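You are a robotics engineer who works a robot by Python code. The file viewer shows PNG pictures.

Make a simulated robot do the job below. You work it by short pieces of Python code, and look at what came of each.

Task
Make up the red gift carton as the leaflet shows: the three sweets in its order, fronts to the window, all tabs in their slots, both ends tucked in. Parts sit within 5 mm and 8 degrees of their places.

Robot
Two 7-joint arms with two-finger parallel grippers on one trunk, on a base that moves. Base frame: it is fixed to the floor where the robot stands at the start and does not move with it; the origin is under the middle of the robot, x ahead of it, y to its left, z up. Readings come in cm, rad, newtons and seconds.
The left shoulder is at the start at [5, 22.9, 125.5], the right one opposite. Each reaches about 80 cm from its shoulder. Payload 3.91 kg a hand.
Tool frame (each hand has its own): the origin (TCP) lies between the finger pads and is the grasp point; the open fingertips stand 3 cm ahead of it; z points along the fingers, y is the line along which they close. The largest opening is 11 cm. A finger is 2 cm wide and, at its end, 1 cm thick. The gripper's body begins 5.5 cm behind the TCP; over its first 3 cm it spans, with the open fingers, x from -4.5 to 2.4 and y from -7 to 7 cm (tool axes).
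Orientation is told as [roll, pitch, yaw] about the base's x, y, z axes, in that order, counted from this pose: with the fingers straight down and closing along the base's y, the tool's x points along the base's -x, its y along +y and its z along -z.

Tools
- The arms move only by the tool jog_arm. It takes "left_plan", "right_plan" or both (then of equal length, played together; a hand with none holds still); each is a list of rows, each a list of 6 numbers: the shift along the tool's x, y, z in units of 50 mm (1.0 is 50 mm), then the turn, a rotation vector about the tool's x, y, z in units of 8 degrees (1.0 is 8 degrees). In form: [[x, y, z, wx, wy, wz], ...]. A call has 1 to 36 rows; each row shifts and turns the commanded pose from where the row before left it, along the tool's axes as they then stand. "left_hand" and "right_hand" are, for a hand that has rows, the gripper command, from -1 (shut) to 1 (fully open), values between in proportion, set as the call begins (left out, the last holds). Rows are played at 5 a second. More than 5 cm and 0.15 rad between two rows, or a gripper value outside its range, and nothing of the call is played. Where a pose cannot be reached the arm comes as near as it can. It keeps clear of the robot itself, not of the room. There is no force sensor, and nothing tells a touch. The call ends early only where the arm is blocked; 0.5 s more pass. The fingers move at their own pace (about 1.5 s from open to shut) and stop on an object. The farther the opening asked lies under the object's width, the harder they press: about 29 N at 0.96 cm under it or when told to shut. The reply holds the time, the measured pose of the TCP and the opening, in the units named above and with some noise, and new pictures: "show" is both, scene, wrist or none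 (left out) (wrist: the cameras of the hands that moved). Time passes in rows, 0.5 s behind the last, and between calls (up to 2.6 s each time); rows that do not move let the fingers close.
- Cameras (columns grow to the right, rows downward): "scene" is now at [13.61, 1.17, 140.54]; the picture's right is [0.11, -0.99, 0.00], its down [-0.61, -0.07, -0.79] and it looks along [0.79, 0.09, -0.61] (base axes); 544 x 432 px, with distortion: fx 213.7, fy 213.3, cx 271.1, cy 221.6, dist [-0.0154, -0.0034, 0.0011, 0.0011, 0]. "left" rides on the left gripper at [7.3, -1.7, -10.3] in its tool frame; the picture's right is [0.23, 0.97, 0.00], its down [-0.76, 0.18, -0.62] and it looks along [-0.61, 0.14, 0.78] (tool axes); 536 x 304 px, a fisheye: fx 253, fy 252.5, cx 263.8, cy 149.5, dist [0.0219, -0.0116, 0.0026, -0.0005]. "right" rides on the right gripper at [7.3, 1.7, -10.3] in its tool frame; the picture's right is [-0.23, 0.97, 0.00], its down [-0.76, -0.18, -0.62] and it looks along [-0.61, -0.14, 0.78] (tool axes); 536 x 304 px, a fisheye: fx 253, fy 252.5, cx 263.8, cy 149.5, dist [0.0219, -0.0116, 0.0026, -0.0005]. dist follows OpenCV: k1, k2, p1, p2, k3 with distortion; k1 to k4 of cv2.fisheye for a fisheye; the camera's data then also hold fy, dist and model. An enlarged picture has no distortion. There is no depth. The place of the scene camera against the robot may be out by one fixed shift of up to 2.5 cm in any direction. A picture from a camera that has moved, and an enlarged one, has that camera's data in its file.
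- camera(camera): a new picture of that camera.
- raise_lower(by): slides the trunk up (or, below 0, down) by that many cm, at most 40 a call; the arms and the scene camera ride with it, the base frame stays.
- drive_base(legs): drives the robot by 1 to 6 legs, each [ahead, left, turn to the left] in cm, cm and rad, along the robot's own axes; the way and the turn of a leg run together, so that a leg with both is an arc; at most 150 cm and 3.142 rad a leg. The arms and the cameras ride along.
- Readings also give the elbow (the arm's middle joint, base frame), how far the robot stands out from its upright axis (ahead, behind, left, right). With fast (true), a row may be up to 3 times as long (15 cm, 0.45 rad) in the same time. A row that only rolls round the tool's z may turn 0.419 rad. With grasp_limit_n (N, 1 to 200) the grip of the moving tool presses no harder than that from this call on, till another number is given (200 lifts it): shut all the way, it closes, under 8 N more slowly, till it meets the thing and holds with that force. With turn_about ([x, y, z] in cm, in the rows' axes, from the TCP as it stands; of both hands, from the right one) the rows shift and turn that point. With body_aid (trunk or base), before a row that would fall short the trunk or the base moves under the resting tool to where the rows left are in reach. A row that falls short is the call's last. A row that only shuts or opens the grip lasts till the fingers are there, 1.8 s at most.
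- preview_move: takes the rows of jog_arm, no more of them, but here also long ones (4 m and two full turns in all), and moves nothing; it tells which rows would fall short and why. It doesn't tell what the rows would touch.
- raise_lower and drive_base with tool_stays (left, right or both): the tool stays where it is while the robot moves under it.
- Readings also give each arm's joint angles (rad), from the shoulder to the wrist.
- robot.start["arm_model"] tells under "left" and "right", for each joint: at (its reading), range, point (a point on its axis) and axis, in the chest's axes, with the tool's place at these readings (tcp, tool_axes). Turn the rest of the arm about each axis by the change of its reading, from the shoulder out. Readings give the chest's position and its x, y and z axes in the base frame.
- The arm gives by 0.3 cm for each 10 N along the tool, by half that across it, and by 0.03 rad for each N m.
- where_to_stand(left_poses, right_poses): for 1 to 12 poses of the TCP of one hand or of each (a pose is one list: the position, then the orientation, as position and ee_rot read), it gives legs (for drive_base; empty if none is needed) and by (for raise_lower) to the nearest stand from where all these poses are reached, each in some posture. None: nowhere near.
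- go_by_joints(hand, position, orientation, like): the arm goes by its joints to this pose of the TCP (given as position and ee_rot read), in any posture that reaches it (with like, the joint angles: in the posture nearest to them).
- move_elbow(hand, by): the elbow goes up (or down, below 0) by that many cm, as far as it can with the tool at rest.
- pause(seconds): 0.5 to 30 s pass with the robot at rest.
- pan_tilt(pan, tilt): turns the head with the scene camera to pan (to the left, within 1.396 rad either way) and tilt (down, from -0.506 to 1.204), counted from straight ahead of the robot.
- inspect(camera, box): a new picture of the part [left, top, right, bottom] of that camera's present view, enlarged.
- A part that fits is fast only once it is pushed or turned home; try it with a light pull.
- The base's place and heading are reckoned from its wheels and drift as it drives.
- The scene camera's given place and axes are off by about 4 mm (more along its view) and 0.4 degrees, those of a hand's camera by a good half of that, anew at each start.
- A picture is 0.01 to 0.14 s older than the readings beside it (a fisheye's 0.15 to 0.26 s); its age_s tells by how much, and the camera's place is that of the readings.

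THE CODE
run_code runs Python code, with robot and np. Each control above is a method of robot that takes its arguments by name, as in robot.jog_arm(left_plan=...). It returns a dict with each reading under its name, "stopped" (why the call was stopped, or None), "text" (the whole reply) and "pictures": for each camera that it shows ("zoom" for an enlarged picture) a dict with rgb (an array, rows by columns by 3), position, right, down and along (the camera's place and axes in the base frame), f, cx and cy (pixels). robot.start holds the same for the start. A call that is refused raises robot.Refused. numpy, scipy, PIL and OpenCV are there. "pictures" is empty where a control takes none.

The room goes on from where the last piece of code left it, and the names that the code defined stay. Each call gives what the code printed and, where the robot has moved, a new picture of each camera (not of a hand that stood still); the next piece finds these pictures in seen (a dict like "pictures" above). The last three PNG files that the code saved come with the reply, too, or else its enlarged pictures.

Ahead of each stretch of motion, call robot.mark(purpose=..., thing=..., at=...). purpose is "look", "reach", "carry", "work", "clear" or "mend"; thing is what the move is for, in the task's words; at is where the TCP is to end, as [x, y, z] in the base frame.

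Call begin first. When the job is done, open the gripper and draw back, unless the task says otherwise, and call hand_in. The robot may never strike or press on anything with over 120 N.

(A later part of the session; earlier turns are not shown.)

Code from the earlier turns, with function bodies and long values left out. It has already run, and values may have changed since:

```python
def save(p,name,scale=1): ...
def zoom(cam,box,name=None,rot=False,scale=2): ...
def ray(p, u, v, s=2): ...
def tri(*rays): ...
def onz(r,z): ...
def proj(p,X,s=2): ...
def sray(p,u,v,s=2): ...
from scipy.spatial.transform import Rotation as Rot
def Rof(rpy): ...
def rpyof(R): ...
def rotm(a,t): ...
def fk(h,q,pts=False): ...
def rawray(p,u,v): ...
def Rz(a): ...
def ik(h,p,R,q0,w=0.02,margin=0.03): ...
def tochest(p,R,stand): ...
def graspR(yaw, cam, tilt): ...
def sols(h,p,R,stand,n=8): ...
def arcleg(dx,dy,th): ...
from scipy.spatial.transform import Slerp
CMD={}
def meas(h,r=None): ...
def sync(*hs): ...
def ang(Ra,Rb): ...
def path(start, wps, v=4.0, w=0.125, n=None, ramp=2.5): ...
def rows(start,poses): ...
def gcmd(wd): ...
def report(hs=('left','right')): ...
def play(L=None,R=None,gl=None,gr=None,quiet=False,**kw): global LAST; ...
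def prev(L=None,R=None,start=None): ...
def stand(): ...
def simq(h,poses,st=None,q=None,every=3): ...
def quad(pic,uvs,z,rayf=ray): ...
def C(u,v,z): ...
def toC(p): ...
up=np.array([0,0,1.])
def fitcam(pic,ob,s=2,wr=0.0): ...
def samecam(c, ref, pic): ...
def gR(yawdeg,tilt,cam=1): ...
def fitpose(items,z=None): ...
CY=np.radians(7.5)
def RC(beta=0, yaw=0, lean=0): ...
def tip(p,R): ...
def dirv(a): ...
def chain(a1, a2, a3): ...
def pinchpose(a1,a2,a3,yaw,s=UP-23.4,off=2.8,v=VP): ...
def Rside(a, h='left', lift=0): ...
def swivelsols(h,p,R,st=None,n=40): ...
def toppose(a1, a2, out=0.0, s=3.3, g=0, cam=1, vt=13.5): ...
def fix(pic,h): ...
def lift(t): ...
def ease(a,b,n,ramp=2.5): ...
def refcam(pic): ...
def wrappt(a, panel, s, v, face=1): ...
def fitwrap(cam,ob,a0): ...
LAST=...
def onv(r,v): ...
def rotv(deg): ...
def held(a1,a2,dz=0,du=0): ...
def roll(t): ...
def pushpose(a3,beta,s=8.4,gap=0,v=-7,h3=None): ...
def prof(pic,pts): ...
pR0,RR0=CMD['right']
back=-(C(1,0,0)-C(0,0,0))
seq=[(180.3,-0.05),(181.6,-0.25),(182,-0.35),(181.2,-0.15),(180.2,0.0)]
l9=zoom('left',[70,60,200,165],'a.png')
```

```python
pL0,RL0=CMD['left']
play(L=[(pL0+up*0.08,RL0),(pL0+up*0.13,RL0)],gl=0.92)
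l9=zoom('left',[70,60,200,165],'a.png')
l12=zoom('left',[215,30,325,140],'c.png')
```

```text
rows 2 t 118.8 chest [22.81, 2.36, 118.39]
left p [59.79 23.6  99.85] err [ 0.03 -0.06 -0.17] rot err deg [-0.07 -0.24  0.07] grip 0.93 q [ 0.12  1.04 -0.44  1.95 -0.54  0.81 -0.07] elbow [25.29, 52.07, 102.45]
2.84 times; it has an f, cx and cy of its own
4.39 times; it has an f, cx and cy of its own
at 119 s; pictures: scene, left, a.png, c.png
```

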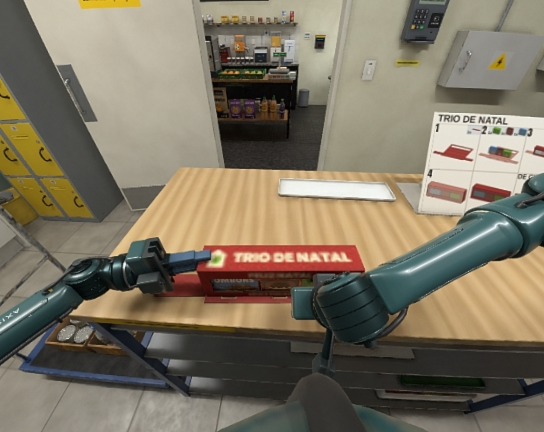

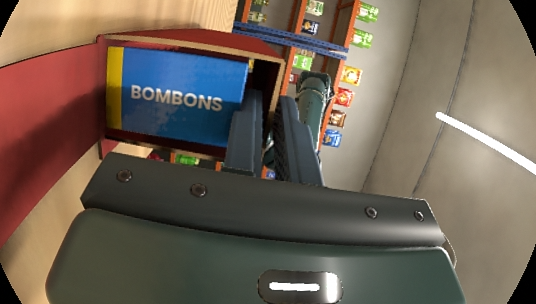

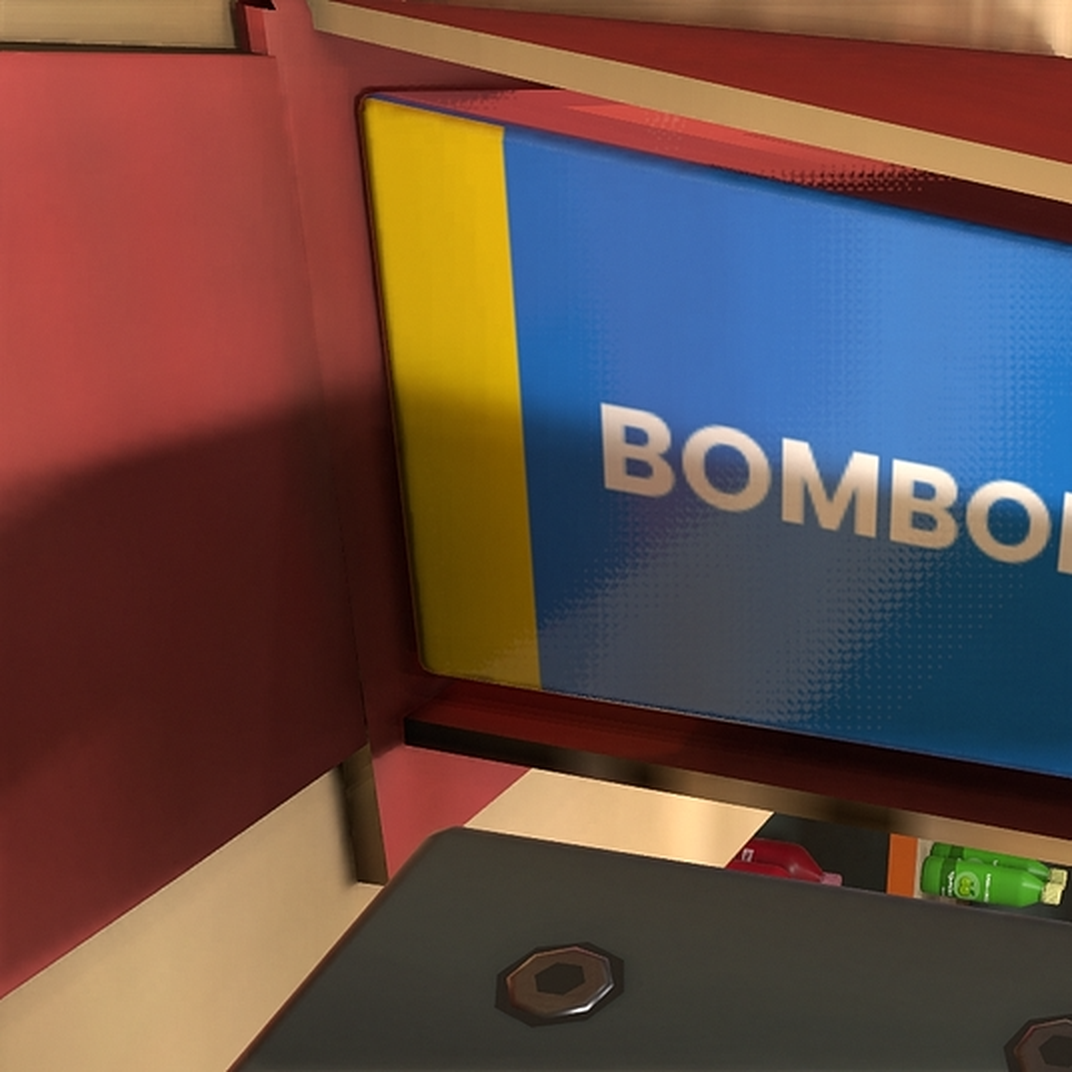

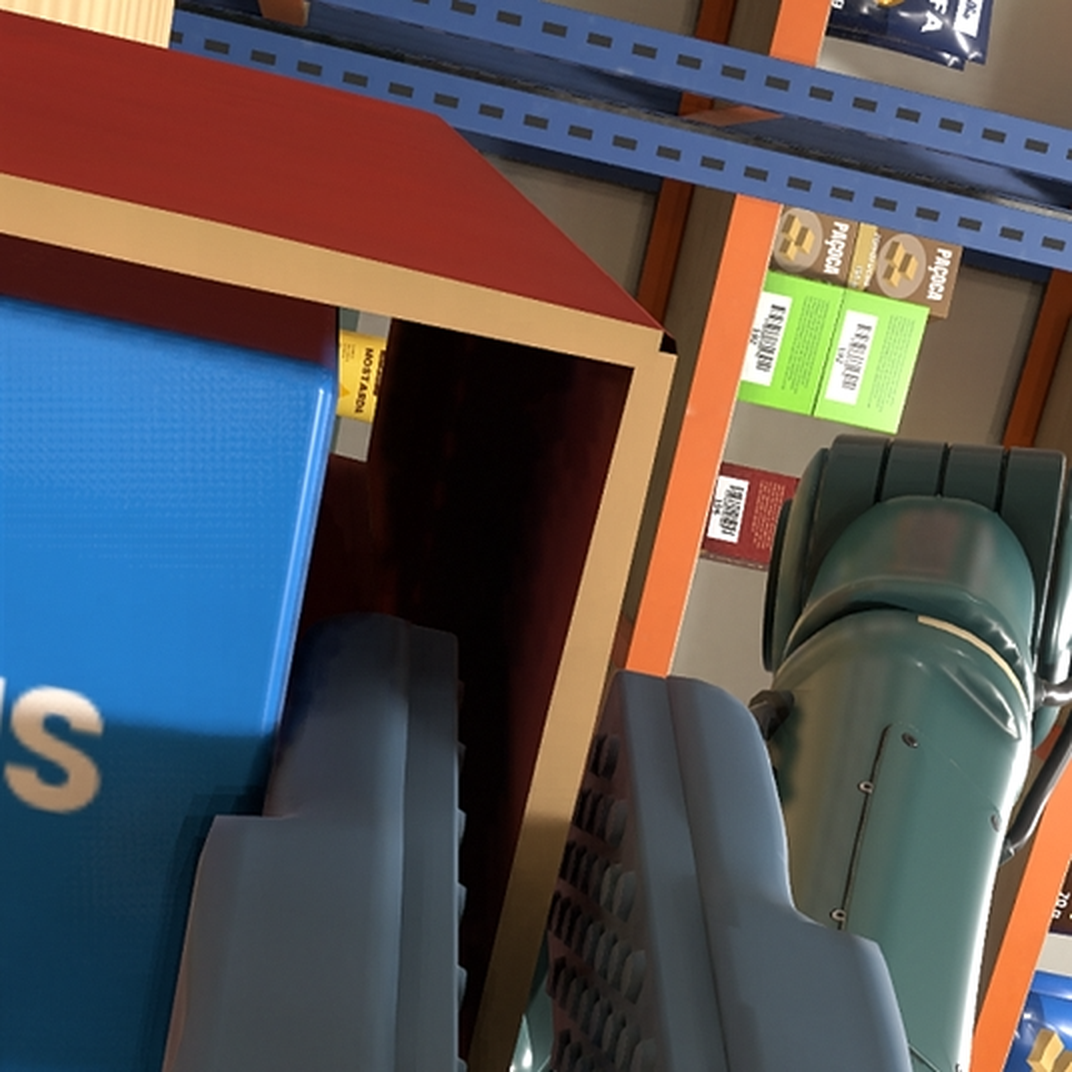

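```python
V4=16.05;Z4=90.13;UF=4.25;LFL=9.4;LTK=2.6
def sgn(h): return 1 if h=='left' else -1
def RE(h,delta):
    # hand at an end flap: closing along u, camera on the inner/upper side; delta>0: fingers point outward
    s=sgn(h);d=np.radians(delta);z=np.array([0,s*np.sin(d),-np.cos(d)]);x=np.array([0,-s*np.cos(d),-np.sin(d)])
    return Rz(CY)@np.c_[x,np.cross(z,x),z]
def E2(h,w,hh,u=None): return C(UF if u is None else u,sgn(h)*(V4+w),Z4+hh)
def endpose(h,wh,delta,xo=0,zo=3.0,u=None):
    # tool point (xo,0,zo) lies at (w,h)
    R=RE(h,delta);return E2(h,*wh,u=u)-R@np.array([xo,0,zo]),R
def tuckpt(a1,a2,s,n=0): return LFL*dirv(a1)+s*dirv(a2)+n*dirv(a2-90)
def pinch1(h,t,a1m=58,dm=36): return endpose(h,tuckpt(a1m*t,dm*t,1.25),dm*t,zo=2.82)
pL0,RL0=CMD['left'];pre=endpose('left',(10.65,3.2),0)
p1=path(CMD['left'],[(pL0-RL0[:,2]*3.4,RL0)],v=1.2,ramp=1.5)
Rm=Slerp([0,1],Rot.from_matrix([RL0,pre[1]]))
p2=path(p1[-1],[(C(3.5,24,101.5),Rm(0.45).as_matrix()),(C(4.1,26.3,100),Rm(0.85).as_matrix()),pre],w=0.135)
sweep=[endpose('left',wh,d,xo=-0.95) for wh,d in [((12,8),10),((14,4),-25),((13.5,0.6),-50),((11,0.6),-50),((9,5),-60),((5,9),-70),((0,10.8),-70),((-1,10.6),-70),((1.3,9),-70),((0.5,7),-75)]]
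q=simq('left',p1+p2+[pinch1('left',t) for t in (0,.33,.66,1)]+sweep,every=3)
pR0,RR0=CMD['right'];pc=toC(pR0);hold=C(2.2,-9,102.8)
pR_=path(CMD['right'],[(C(pc[0]-1.2,-7,pc[2]+1.4),RC(28),1.5),(C(-2.6,-8,102.5),RC(10)),(C(0.3,-8.8,105.2),RC(2)),(C(2.2,-9,104.0),RC(0),1.5),(hold,RC(0),0.6)],v=3)
print(len(p1),len(p2),len(pR_));prev(L=p1+p2,R=pR_)
def extents(h,poses):
    for p,R in poses:
        pts=[p+R@np.array(a) for a in [(x,y,z) for x in (-4.5,2.4) for y in (-7,7) for z in (-5.5,-8.5)]+[(7.3,-1.7*sgn(h),-10.3)]+[(0,y,3) for y in (-4.7,4.7)]]
        c=np.array([toC(x) for x in pts]);print(toC(p).round(1),'min z',c[:,2].min().round(1),'min|v| below 101',np.abs(c[c[:,2]<101.5][:,1]).min().round(1) if (c[:,2]<101.5).any() else None)
extents('left',p2[::2])
```

```text
0 [ 59.65  23.95 100.02] [ 0.12  1.05 -0.43  1.95 -0.54  0.81 -0.07] 0.0 [ 25.29  52.47 102.63]
3 [ 58.73  26.57 100.01] [ 0.03  1.1  -0.35  1.93 -0.47  0.88 -0.13] 0.0 [ 23.85  53.17 103.91]
6 [ 58.64  27.41 100.33] [ 0.1   1.13 -0.36  1.9  -0.51  0.96 -0.13] 0.0 [ 24.64  53.61 104.74]
9 [ 58.7   29.29 101.17] [ 0.37  1.13 -0.46  1.81 -0.73  1.25 -0.13] 0.0 [ 28.16  54.02 106.03]
12 [ 58.79  30.86 101.49] [ 0.61  1.09 -0.54  1.76 -0.96  1.51 -0.19] 0.0 [ 31.66  53.72 106.79]
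15 [ 58.9   32.14 101.31] [ 0.78  1.04 -0.62  1.78 -1.19  1.71 -0.31] 0.0 [ 34.54  53.23 107.67]
18 [ 59.04  33.19 100.52] [ 0.89  1.01 -0.7   1.86 -1.43  1.83 -0.47] 0.0 [ 36.37  52.82 108.46]
21 [59.17 33.83 97.81] [ 0.92  1.   -0.82  2.   -1.73  1.85 -0.64] 0.0 [ 36.85  52.62 108.48]
24 [59.2  33.94 92.95] [ 0.84  1.   -0.9   2.02 -1.9   1.75 -0.7 ] 0.0 [ 36.    52.49 107.21]
27 [ 60.02  27.68 101.12] [ 1.74  0.56 -1.83  1.94 -1.62  1.98 -0.22] 0.0 [ 49.9   43.7  122.57]
30 [58.61 38.43 93.39] [ 1.33  1.38 -1.69  1.68 -0.71  1.1  -1.65] 0.01 [ 28.8   56.45 116.22]
33 [ 59.61  30.81 101.05] [ 1.31  1.35 -1.61  1.8  -0.38  1.04 -1.7 ] 0.0 [ 29.52  56.34 116.04]
36 [ 60.09  27.14 101.05] [ 1.31  1.3  -1.62  1.87 -0.4   0.93 -1.65] 0.0 [ 31.06  56.04 115.69]
37 [60.18 26.5  98.82] [ 1.21  1.26 -1.61  1.82 -0.28  0.92 -1.81] 0.0 [ 31.86  55.7  114.28]
5 19 11
every row is in reach
[  2.8  19.9 100.1] min z 93.1 min|v| below 101 17.0
[  2.9  20.9 100.7] min z 93.9 min|v| below 101 18.6
[  3.1  22.2 101.2] min z 95.1 min|v| below 101 20.5
[  3.3  23.2 101.4] min z 96.2 min|v| below 101 22.2
[  3.5  24.1 101.5] min z 96.4 min|v| below 101 23.7
[  3.7  25.  101.3] min z 96.5 min|v| below 101 24.9
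[  3.9  25.7 100.9] min z 96.5 min|v| below 101 23.0
[  4.1  26.2 100.1] min z 96.3 min|v| below 101 24.5
[ 4.2 26.6 97.8] min z 94.6 min|v| below 101 26.1
[ 4.3 26.7 96.3] min z 93.3 min|v| below 101 26.7
at 119 s; pictures: scene
```

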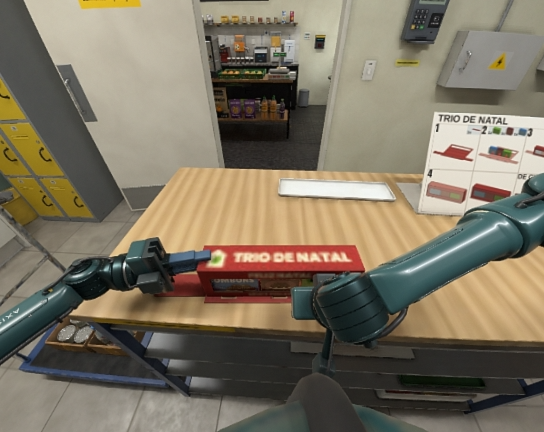

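```python
robot.mark(purpose='clear',thing='top panel of the carton',at=list(p1[-1][0]))
play(L=p1,quiet=True)
robot.mark(purpose='reach',thing='left end flap of the carton',at=list(pinch1('left',0)[0]))
play(L=p2,R=pR_,gl=7.6)
l13=zoom('left',[130,0,400,200],'a.png')
s20=zoom('scene',[130,200,410,330],'b.png')
```

```text
rows 19 t 124.4 chest [22.74, 2.26, 118.45]
left p [59.21 33.92 96.25] err [ 0.01 -0.02 -0.08] rot err deg [0.16 0.08 0.19] grip 7.6 q [ 0.94  1.01 -0.92  2.04 -1.82  1.8  -0.67] elbow [36.95, 52.56, 108.75]
right p [ 61.72  -1.76 102.93] err [-0.11 -0.03  0.13] rot err deg [ 0.19 -0.09  0.12] grip 0.0 q [ 1.68  0.58 -1.57  2.   -1.47  1.59 -1.73] elbow [59.1, -31.74, 121.22]
1.57 times; it has an f, cx and cy of its own
1.92 times; it has an f, cx and cy of its own
at 124 s; pictures: scene, right, left, a.png, b.png
```

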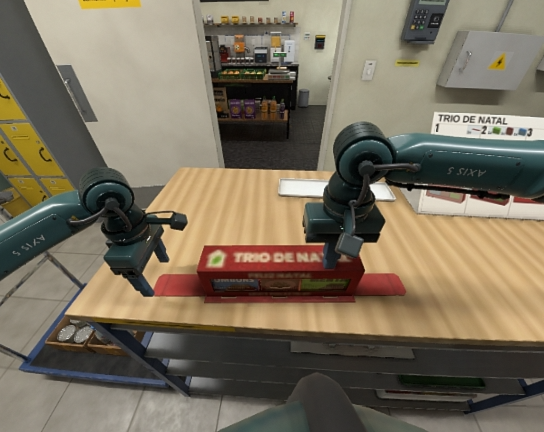

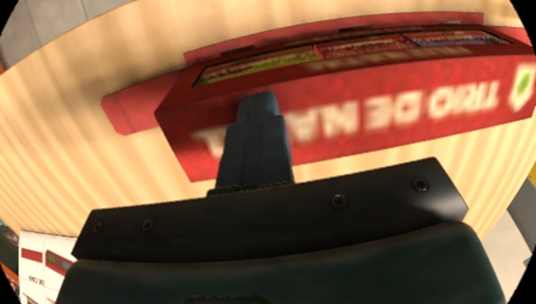

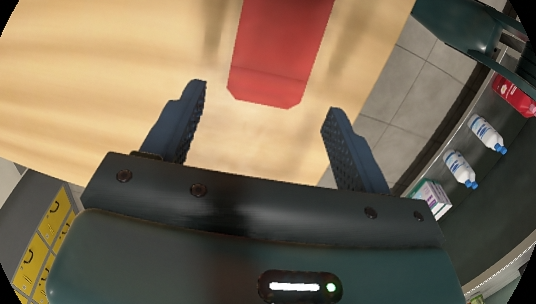

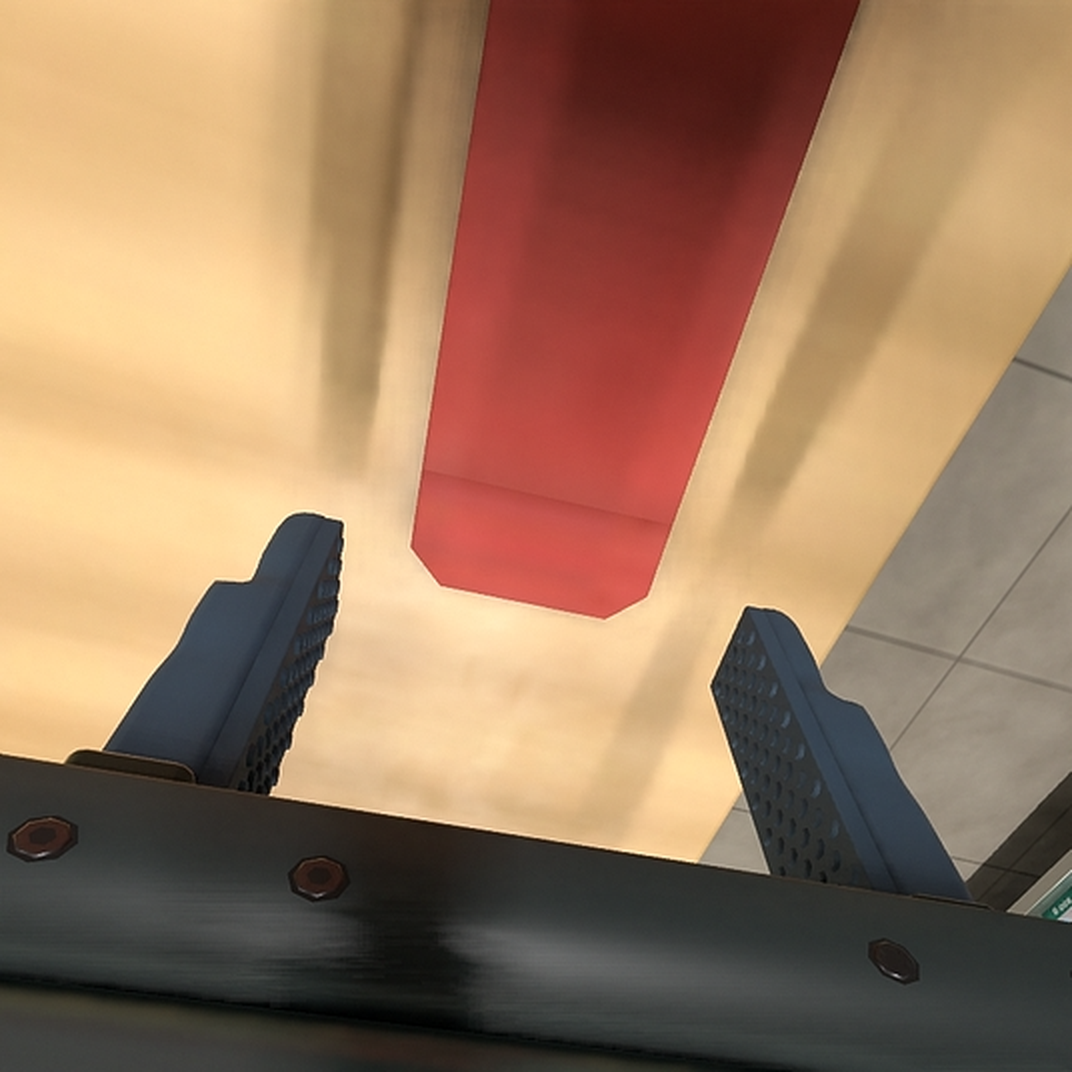

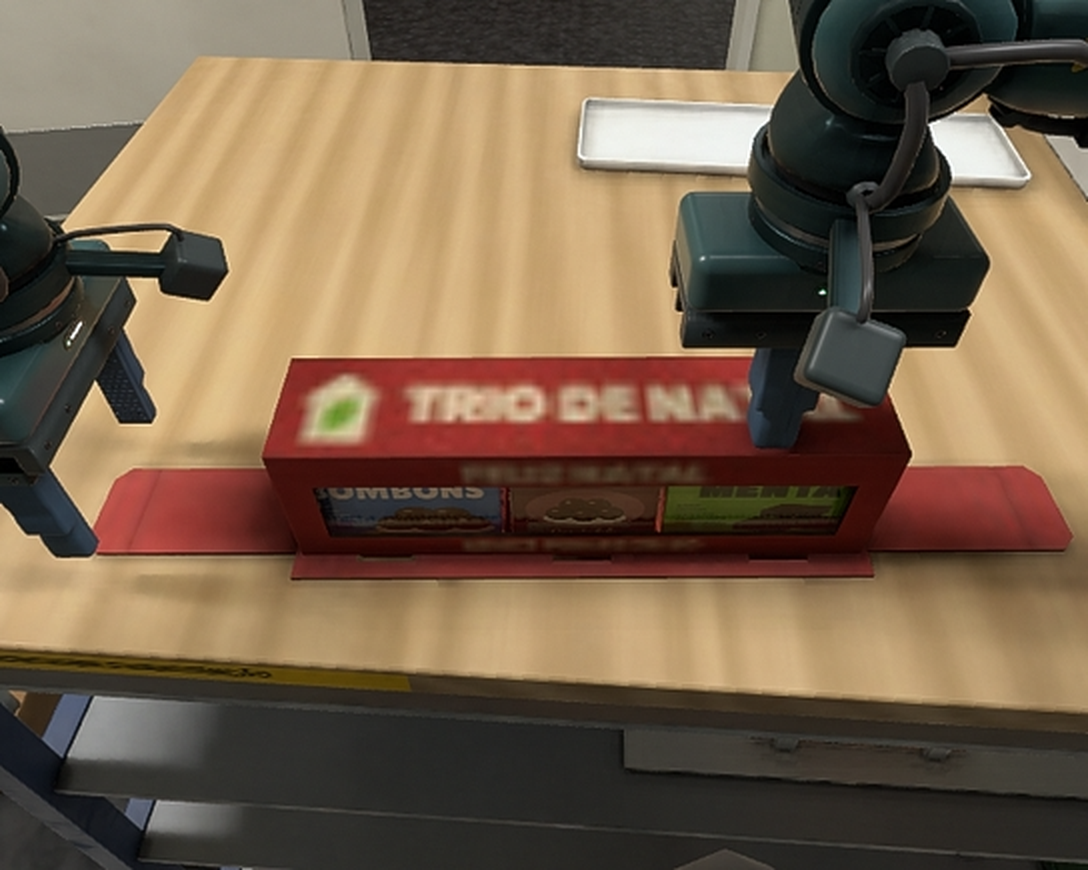

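```python
l13c=fix(l13,'left')
for z in (90.0,90.26):
    print(z,[toC(onz(ray(l13c,*uv),z))[:2] for uv in [(424,470),(670,524),(411,546),(647,596),(441,586),(606,619),(490,1),(859,1)]])
pl,Rl=meas('left')
for uv in [(343,521),(748,606),(710,686)]:
    o,d=ray(l13,*uv);ot=Rl.T@(o-pl);dt=Rl.T@d;print('tip',ot+dt*(3-ot[2])/dt[2])
print(Rl.T@(l13['position']-pl),toC(pl))
c20=refcam(s20);print([onz(ray(c20,*uv),0) for uv in [(291,577),(874,574),(134,469),(1024,466),(1064,549)]])
def liftL(t): return pinch1('left',t,56,26)
simq('left',[liftL(t) for t in np.linspace(0,1,7)],every=2);prev(L=[liftL(t) for t in np.linspace(0,1,9)])
```

```text
90.0 [array([ 7.07, 25.61]), array([ 1.68, 25.55]), array([ 7.1 , 27.36]), array([ 1.61, 27.33]), array([ 6.29, 28.18]), array([ 2.36, 28.13]), array([ 7.15, 18.27]), array([ 1.68, 16.99])]
90.26 [array([ 7.06, 25.52]), array([ 1.75, 25.46]), array([ 7.09, 27.24]), array([ 1.68, 27.21]), array([ 6.29, 28.04]), array([ 2.42, 28.  ]), array([ 7.13, 18.29]), array([ 1.75, 17.03])]
tip [ 1.29 -3.65  3.  ]
tip [1.33 3.89 3.  ]
tip [-0.54  3.86  3.  ]
[  7.49  -1.7  -10.29] [ 4.26 26.68 96.25]
[array([-0.1 , 15.98,  0.  ]), array([ -0.11, -16.01,   0.  ]), array([ 6.97, 27.19,  0.  ]), array([  6.88, -27.38,   0.  ]), array([  1.32, -27.18,   0.  ])]
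0 [59.2  33.94 92.95] [ 0.88  1.01 -0.95  2.02 -1.88  1.72 -0.7 ] 0.0 [ 35.99  52.67 108.03]
2 [59.32 33.01 96.11] [ 1.    0.92 -1.    2.04 -1.92  1.93 -0.6 ] 0.0 [ 39.23  51.26 108.45]
4 [59.57 31.14 98.89] [ 1.31  0.85 -1.31  2.03 -1.82  1.98 -0.44] 0.0 [ 43.31  50.08 113.38]
6 [ 59.92  28.48 101.01] [ 1.59  0.7  -1.61  1.99 -1.69  1.98 -0.3 ] 0.0 [ 47.36  47.01 118.97]
every row is in reach
at 124 s; pictures: scene
```

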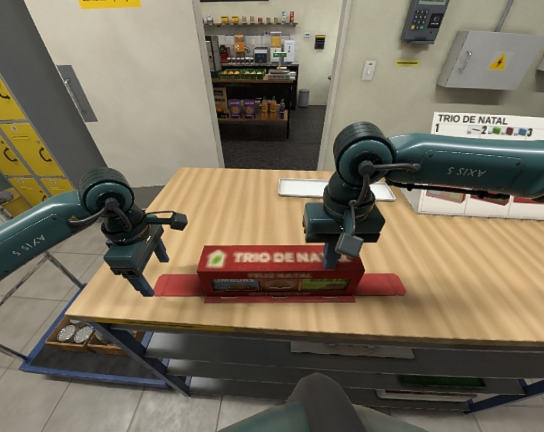

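```python
OFF={'left':0.15,'right':0.0}
def E2(h,w,hh,u=None): return C(UF if u is None else u,sgn(h)*(V4+OFF[h]+w),Z4+hh)
g0=pinch1('left',0)
robot.mark(purpose='reach',thing='left end flap of the carton',at=list(g0[0]))
play(L=path(CMD['left'],[(g0[0]+up*0.7,g0[1],1.0),(g0[0]-up*0.05,g0[1],0.35)],ramp=1.5),gl=6.8)
l14=zoom('left',[190,40,360,150],'a.png')
```

```text
rows 7 t 125.9 chest [22.73, 2.25, 118.46]
left p [59.19 34.18 92.98] err [0.01 0.09 0.08] rot err deg [0.16 0.08 0.19] grip 6.79 q [ 0.88  1.02 -0.95  2.02 -1.88  1.72 -0.69] elbow [36.03, 53.06, 107.6]
2.84 times; it has an f, cx and cy of its own
at 126 s; pictures: scene, left, a.png
```

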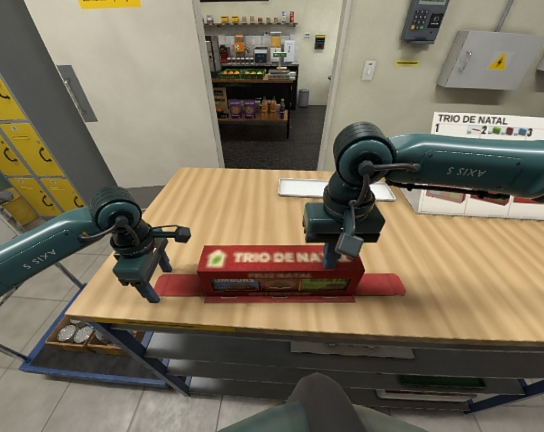

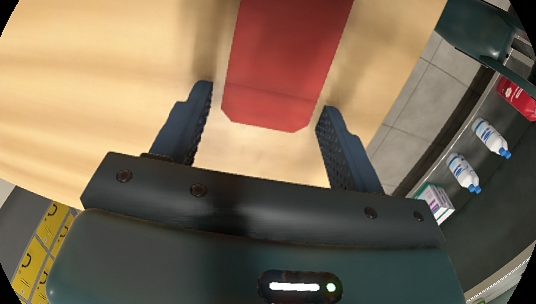

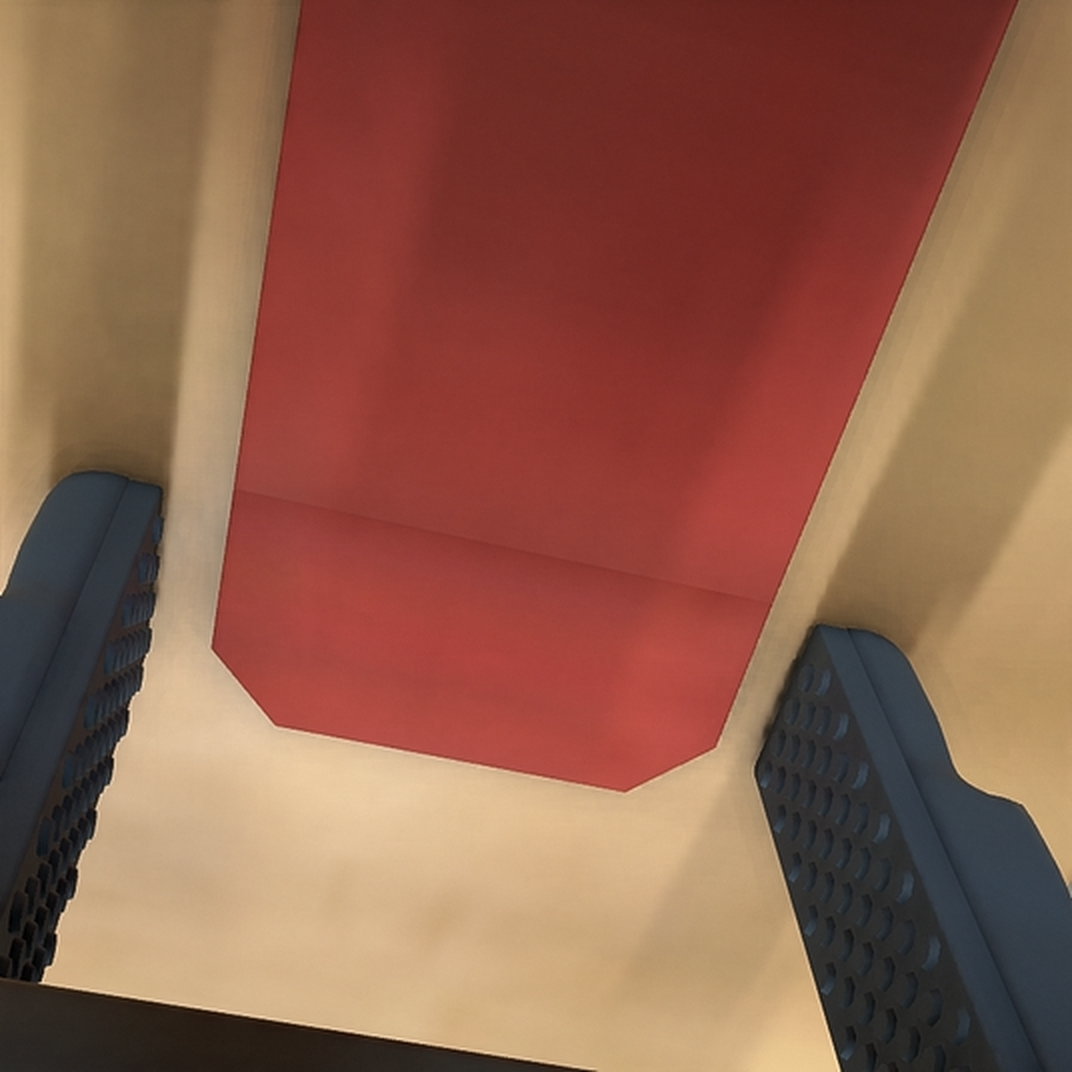

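```python
pl,Rl=meas('left')
def intool(pic,uv,z,h='left'):
    p,R=meas(h);o,d=ray(pic,*uv);ot=R.T@(o-p);dt=R.T@d;return (ot+dt*(z-ot[2])/dt[2])[:2]
T=[intool(l14,uv,3) for uv in [(161,488),(815,626),(754,767)]];K=[intool(l14,uv,2.74) for uv in [(236,490),(773,603),(212,649),(716,747)]]
cx=(T[1][0]+T[2][0])/2;cy=(T[0][1]+T[1][1])/2
print(T,K,'crease ahead of finger centre',(K[0][0]+K[1][0])/2-cx,'sideways',(K[0][1]+K[1][1])/2-cy,'width',K[1][1]-K[0][1])
```

```text
[array([ 1.36, -3.2 ]), array([1.4 , 3.55]), array([-0.4 ,  3.55])] [array([ 1.63, -2.47]), array([1.67, 2.94]), array([-0.14, -2.49]), array([-0.09,  2.96])] crease ahead of finger centre 1.1474433370817123 sideways 0.059427032800297264 width 5.411445792300596
at 126 s; pictures: none, as the robot has not moved
```

```python
OFF['left']=0.25
def pinch1(h,t,a1m=56,dm=25,s=1.15): return endpose(h,tuckpt(a1m*t,dm*t,s),dm*t,zo=2.82)
play(L=[CMD['left']],gl=0,grasp_limit_n=22)
assert 5.0<LAST['left_grip_width']<5.7
robot.mark(purpose='work',thing='left end flap of the carton',at=list(pinch1('left',1)[0]))
play(L=[pinch1('left',t) for t in ease(0,1,11)])
l15=zoom('left',[190,0,360,150],'a.png')
s21=zoom('scene',[140,225,250,315],'b.png')
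```

```text
rows 1 t 126.9 chest [22.7, 2.24, 118.45]
left p [59.15 34.16 92.97] err [-0.03  0.07  0.07] rot err deg [0.05 0.06 0.19] grip 5.48 q [ 0.88  1.02 -0.95  2.02 -1.88  1.72 -0.7 ] elbow [36.07, 52.92, 107.96]
rows 11 t 129.5 chest [22.71, 2.26, 118.48]
left p [ 59.78  28.7  101.01] err [-0.11  0.01  0.05] rot err deg [0.67 0.04 0.05] grip 5.48 q [ 1.54  0.71 -1.55  2.   -1.72  2.01 -0.31] elbow [47.2, 47.35, 117.6]
2.67 times; it has an f, cx and cy of its own
4.78 times; it has an f, cx and cy of its own
at 130 s; pictures: scene, left, a.png, b.png
```

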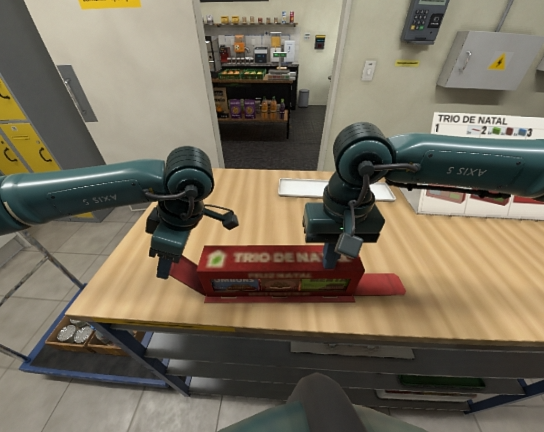

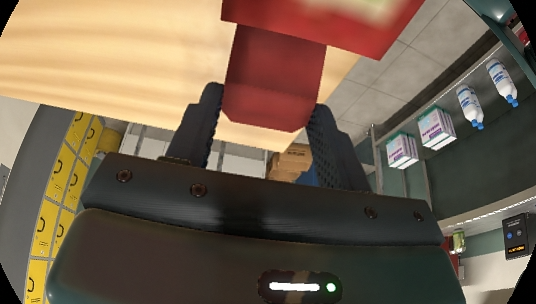

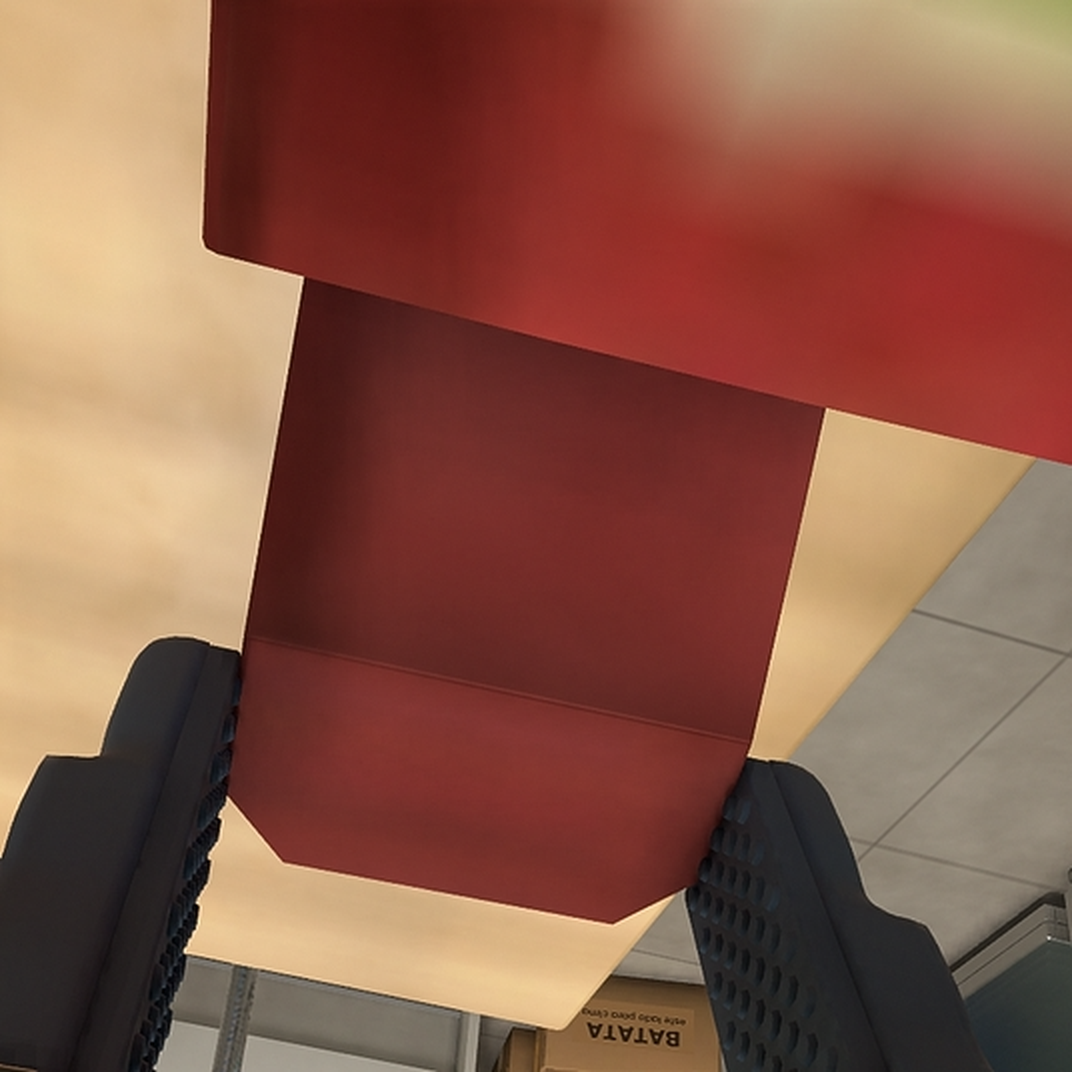

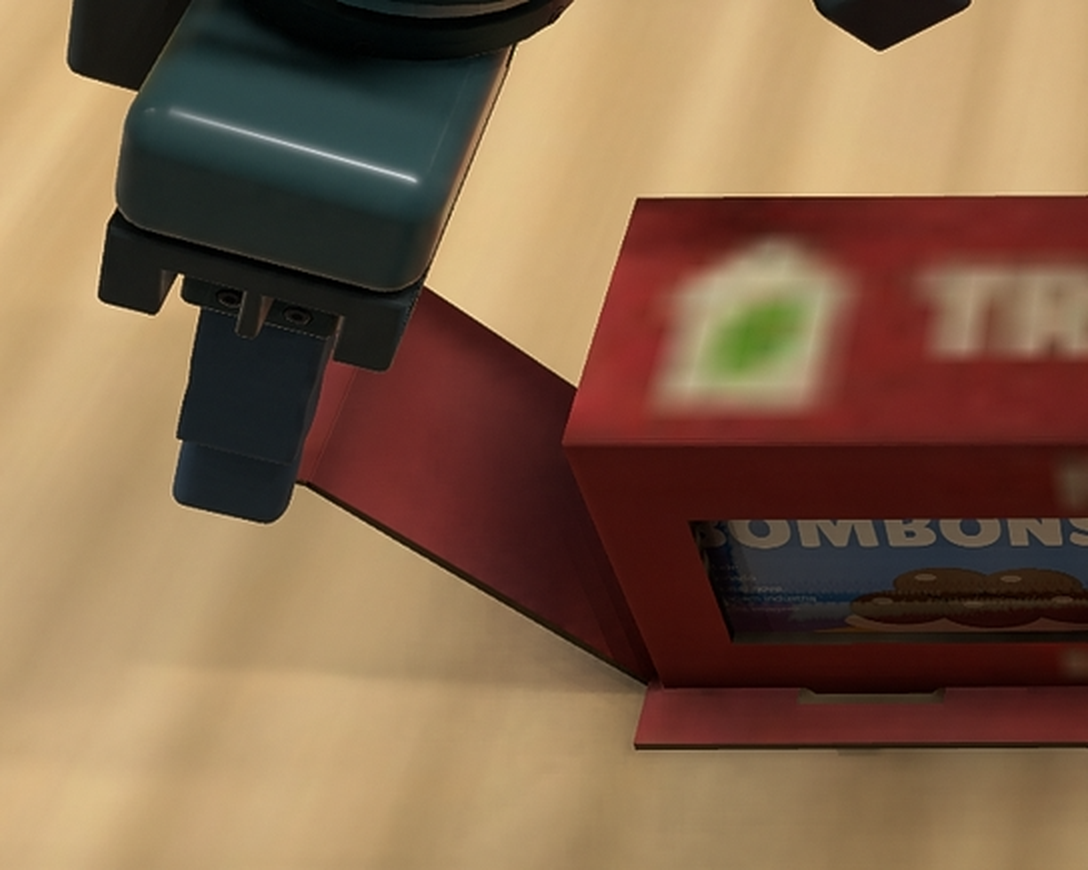

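```python
robot.mark(purpose='clear',thing='left end flap of the carton',at=list(CMD['left'][0]))
play(L=[CMD['left']],gl=7.0)
l15=zoom('left',[190,0,360,150],'a.png')
s21=zoom('scene',[140,225,250,315],'b.png')
```

```text
rows 1 t 130.1 chest [22.75, 2.26, 118.46]
left p [ 59.92  28.56 100.91] err [ 0.03 -0.13 -0.05] rot err deg [ 0.16 -0.03  0.11] grip 6.97 q [ 1.54  0.71 -1.55  2.   -1.72  2.   -0.31] elbow [47.09, 47.48, 118.0]
2.67 times; it has an f, cx and cy of its own
4.78 times; it has an f, cx and cy of its own
at 130 s; pictures: scene, left, a.png, b.png
```

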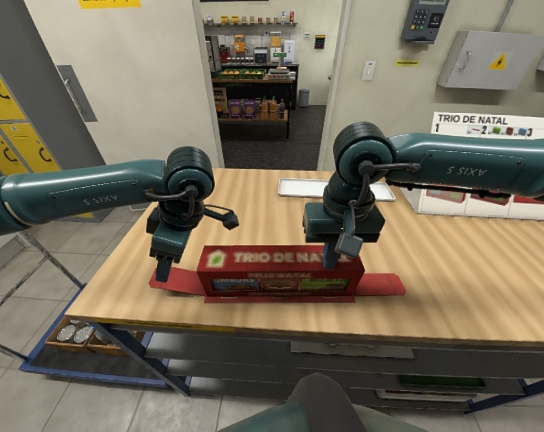

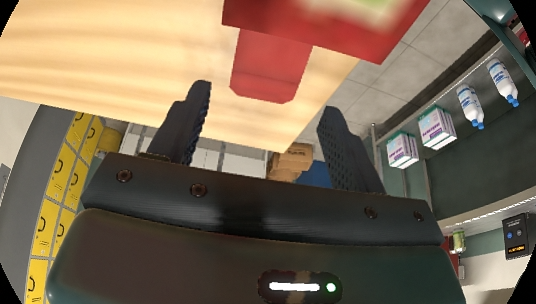

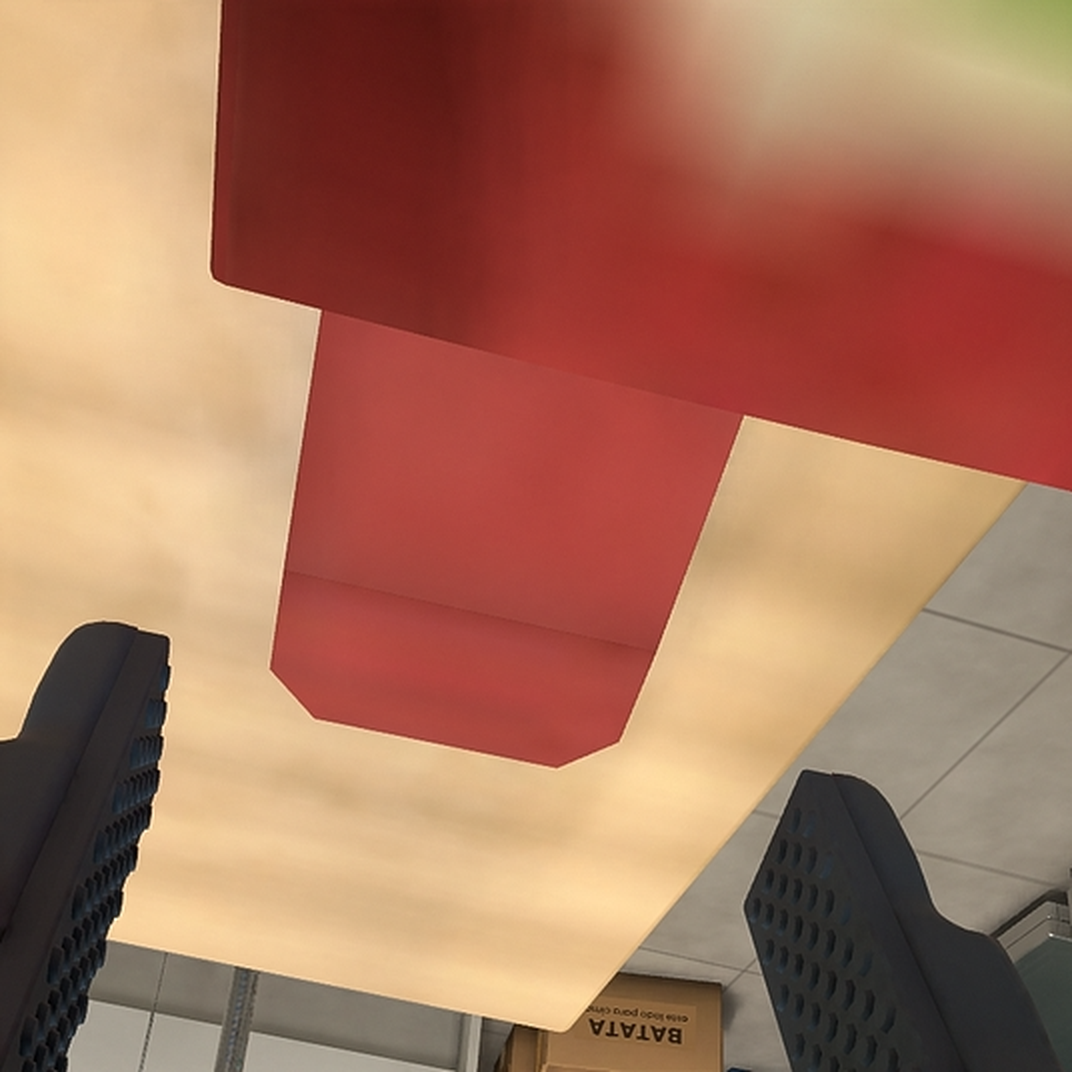

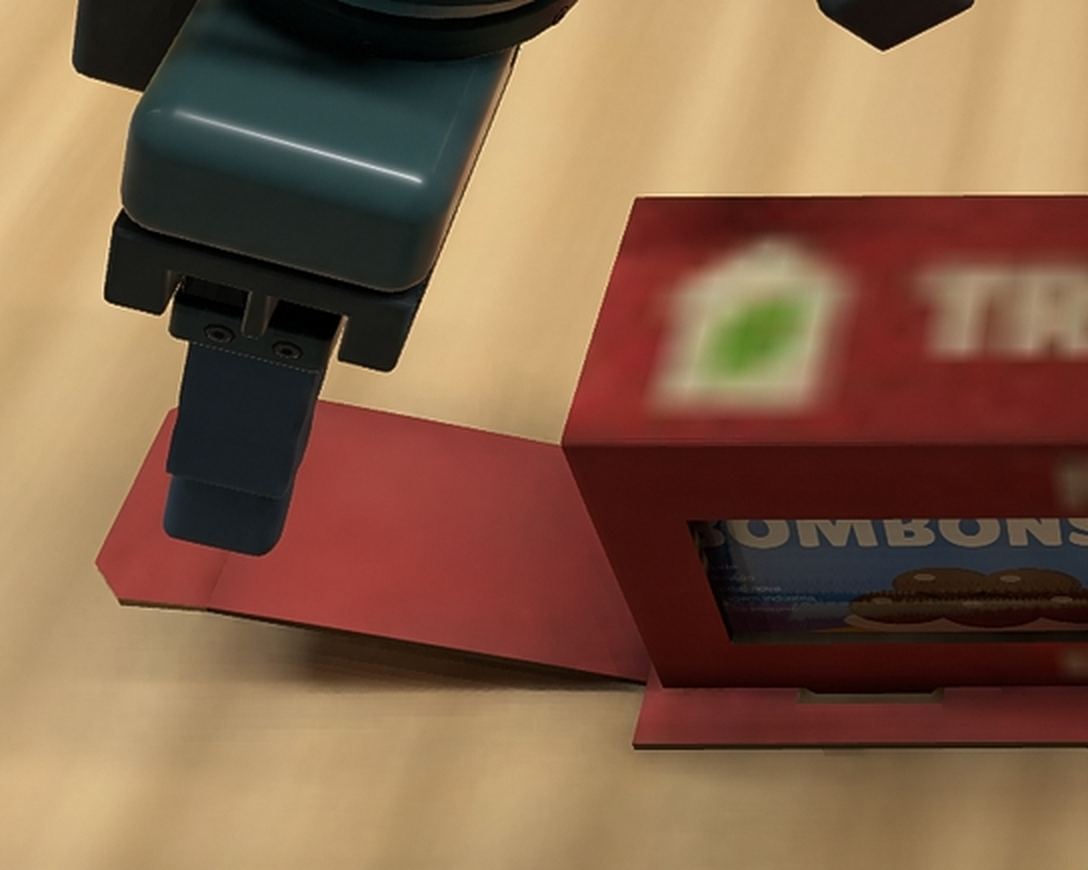

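```python
def onu(r,u):
    o,d=r;return o+d*(u-o[0])/d[0]
def sceneprof(pic,corner_uv,h='left'):
    # scene camera shifted so that the base's front corner is where it belongs
    c=refcam(pic);e=onz(ray(c,*corner_uv),0)-np.array([0,sgn(h)*16.05,0]);c['position']=c['position']-e
    def f(uv,u):
        x=onu(ray(c,*uv),u);return np.array([sgn(h)*x[1]-16.05,x[2]+0.13])
    return f
f=sceneprof(s21,(634,743))
P=[f(uv,u) for uv,u in [((648,681),1.5),((208,606),1.5),((119,598),1.5),((95,563),2.27),((562,443),1.15)]];print(P)
print('flap',np.degrees(np.arctan2(*(P[1]-P[0])[::-1])),np.linalg.norm(P[1]-P[0]),'tongue',np.degrees(np.arctan2(*(P[2]-P[1])[::-1])),np.degrees(np.arctan2(*(P[3]-P[1])[::-1])),np.linalg.norm(P[3]-P[1]))

from scipy.optimize import minimize
def sdbox(p,c,e1,hl,hw,r):
    d=p-c;a=d@e1;b=d[0]*-e1[1]+d[1]*e1[0];qa=abs(a)-(hl-r);qb=abs(b)-(hw-r);e2=np.array([-e1[1],e1[0]])
    if qa>0 and qb>0: L=np.hypot(qa,qb);n=(np.sign(a)*qa*e1+np.sign(b)*qb*e2)/L;return L-r,n
    if qa>qb: return qa-r,np.sign(a)*e1
    return qb-r,np.sign(b)*e2
def simflap(traj,mu=1.0,muc=0.5,tau=3.0,ye=37,rest=(17,-3),rf=0.15,K=60,hw=0.97,verbose=True):
    # traj: list of (tip centre (w,h), delta)
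    q=np.radians([rest[0],rest[0]+rest[1]]);r0=np.radians(np.array(rest,float));k=tau/np.radians(ye);out=[];slip={};th=0.13
    TOPc=np.array([-5.47,9.79]);X=np.array([1.,0])
    def contacts(q,c,dl):
        d1=np.array([np.cos(q[0]),np.sin(q[0])]);d2=np.array([np.cos(q[1]),np.sin(q[1])]);Cc=LFL*d1;n2=np.array([-d2[1],d2[0]])
        z=np.array([np.sin(dl),-np.cos(dl)]);x=np.array([-np.cos(dl),-np.sin(dl)]);fc=c-4*z;res=[]
        for nm,P,b in (('t1',Cc+LTK*d2+th*n2,2),('t2',Cc+LTK*d2-th*n2,2),('c2',Cc-th*n2,2),('c1',Cc-th*np.array([-d1[1],d1[0]]),1)):
            g,n=sdbox(P,fc,z,4,hw,rf);res.append((nm+'F',g,n,P,b,'F'))
            g,n=sdbox(P,TOPc,X,5,0.13,0.01);res.append((nm+'T',g,n,P,b,'T'))
        for nm,P,rr,w in (('A',c-rf*z+(hw-rf)*x,rf,'F'),('B',c-rf*z-(hw-rf)*x,rf,'F'),('Ku',np.array([-0.47,9.92]),0,'T'),('Kl',np.array([-0.47,9.66]),0,'T')):
            for b,cc,e,hl in ((1,Cc/2,d1,LFL/2),(2,Cc+LTK/2*d2,d2,LTK/2)):
                g,n=sdbox(P,cc,e,hl,th,0.01);res.append((nm+str(b),g-rr,-n,P-n*rr,b,w))
        return res,Cc
    def jac(P,b,Cc):
        pr=lambda v:np.array([-v[1],v[0]])
        return np.c_[pr(P),[0,0]] if b==1 else np.c_[pr(Cc),pr(P-Cc)]
    cp,dp=np.array(traj[0][0],float),np.radians(traj[0][1]);Fmax=0
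    for seg,(c1,d1) in enumerate(traj[1:]):
        c0,d0=cp.copy(),dp;c1=np.array(c1,float);d1=np.radians(d1);n=int(max(4,np.linalg.norm(c1-c0)/0.012+abs(d1-d0)/0.01))
        for i in range(1,n+1):
            c=c0+(c1-c0)*i/n;dl=d0+(d1-d0)*i/n;dc=c-cp;dd=dl-dp;cp,dp=c,dl;dq=np.zeros(2)
            for it in range(3):
                ang_=np.array([q[0],q[1]-q[0]]);r0=np.clip(r0,ang_-np.radians(ye),ang_+np.radians(ye));t=-k*(ang_-r0)
                Q=np.array([t[0]-t[1],t[1]]);H=k*np.array([[2,-1],[-1,1.]])+np.diag([400,25.]);cs,Cc=contacts(q,c,dl);act=[]
                for nm,g,nn,P,b,w in cs:
                    if g>=0: slip.pop(nm,None);continue
                    J=jac(P,b,Cc);tt=np.array([-nn[1],nn[0]]);N=-K*g;vo=(dc+dd*np.array([-(P-c)[1],(P-c)[0]])) if (w=='F' and it==0) else np.zeros(2)
                    m=mu if w=='F' else muc;s=slip.get(nm,0)+tt@(J@dq-vo);s=np.clip(s,-m*N/K,m*N/K);slip[nm]=s
                    Q+=J.T@(N*nn-K*s*tt);H+=K*J.T@J;act.append(nm);Fmax=max(Fmax,N)
                dq=np.linalg.solve(H,Q);q=q+dq
        Cc=LFL*np.array([np.cos(q[0]),np.sin(q[0])]);tp=Cc+LTK*np.array([np.cos(q[1]),np.sin(q[1])])
        out.append((np.degrees(q),tp,np.degrees(r0),Fmax))
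        if verbose: print(seg+1,'a',np.degrees(q).round(0),'tip',tp.round(2),'rest',np.degrees(r0).round(0),'F',round(Fmax,1),act)
        Fmax=0
    return out
def Bat(wh,dl,hw=0.97):
    # finger tip centre so that the lower/outer corner B is at wh
    d=np.radians(dl);return np.array(wh)+hw*np.array([-np.cos(d),-np.sin(d)]),dl
import time
tr=[Bat((13.5,0.5),-50),Bat((11.3,0.5),-50),Bat((10.6,3.5),-55),Bat((8.6,6.3),-60),Bat((5.5,9),-66),Bat((2.5,10.4),-70),Bat((0.3,10.9),-70),Bat((-0.5,10.85),-70),Bat(tuckpt(87,138,1.8,0.13),-70),Bat(tuckpt(83,147,1.8,0.13),-70),Bat(tuckpt(78,154,1.8,0.13),-70),Bat(tuckpt(71,163,1.8,0.13),-70),Bat(tuckpt(71,184,1.8,0.13),-70),Bat((-0.1,9.25),-70),Bat((0.2,11),-70),Bat((3,11),-70),Bat((3,7),-70)]
t0=time.time();simflap(tr,mu=1.0);print(time.time()-t0)
```

```text
[array([0.04, 0.09]), array([8.84, 3.27]), array([10.62,  3.6 ]), array([11.41,  3.74]), array([-0.28,  9.53])]
flap 19.851297287721778 9.35567723187658 tongue 10.47680850356829 10.281363659222627 2.6152757043905925
1 a [17. 14.] tip [11.51  3.38] rest [17. -3.] F 0 []
2 a [30. 30.] tip [10.44  5.91] rest [17. -3.] F 2.1 ['t2F']
3 a [46. 48.] tip [8.2  8.76] rest [17. -3.] F 0.9 ['A2']
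4 a [66. 70.] tip [ 4.73 11.02] rest [29. -3.] F 0.9 ['A2']
5 a [80. 85.] tip [ 1.85 11.85] rest [43. -3.] F 0.9 ['t2F']
6 a [90. 95.] tip [-0.23 11.99] rest [53. -3.] F 0.8 ['t2F']
7 a [ 91. 108.] tip [-0.99 11.87] rest [55. -3.] F 1.5 ['t2F', 'Ku2']
8 a [ 90. 120.] tip [-1.38 11.65] rest [55. -3.] F 3.7 ['B2', 'Ku2']
9 a [ 91. 107.] tip [-0.95 11.88] rest [55. -3.] F 3.1 ['t2F', 'Ku2']
10 a [91. 95.] tip [-0.37 11.99] rest [55. -3.] F 6.1 ['A2']
11 a [86. 89.] tip [ 0.65 11.98] rest [55. -3.] F 6.1 ['A2']
12 a [87. 88.] tip [ 0.56 11.99] rest [55. -3.] F 0.4 ['A2']
13 a [ 92. 109.] tip [-1.11 11.86] rest [55. -3.] F 6.6 ['c2F', 'c1F', 'A2', 'B1', 'B2', 'Ku2', 'Kl2']
14 a [90. 95.] tip [-0.29 11.99] rest [55. -3.] F 6.6 ['t2F']
15 a [77. 79.] tip [ 2.63 11.71] rest [55. -3.] F 5.9 ['t2F']
16 a [76. 73.] tip [ 3.11 11.59] rest [55. -3.] F 4.4 ['A1']
6.334797620773315
at 130 s; pictures: none, as the robot has not moved
```

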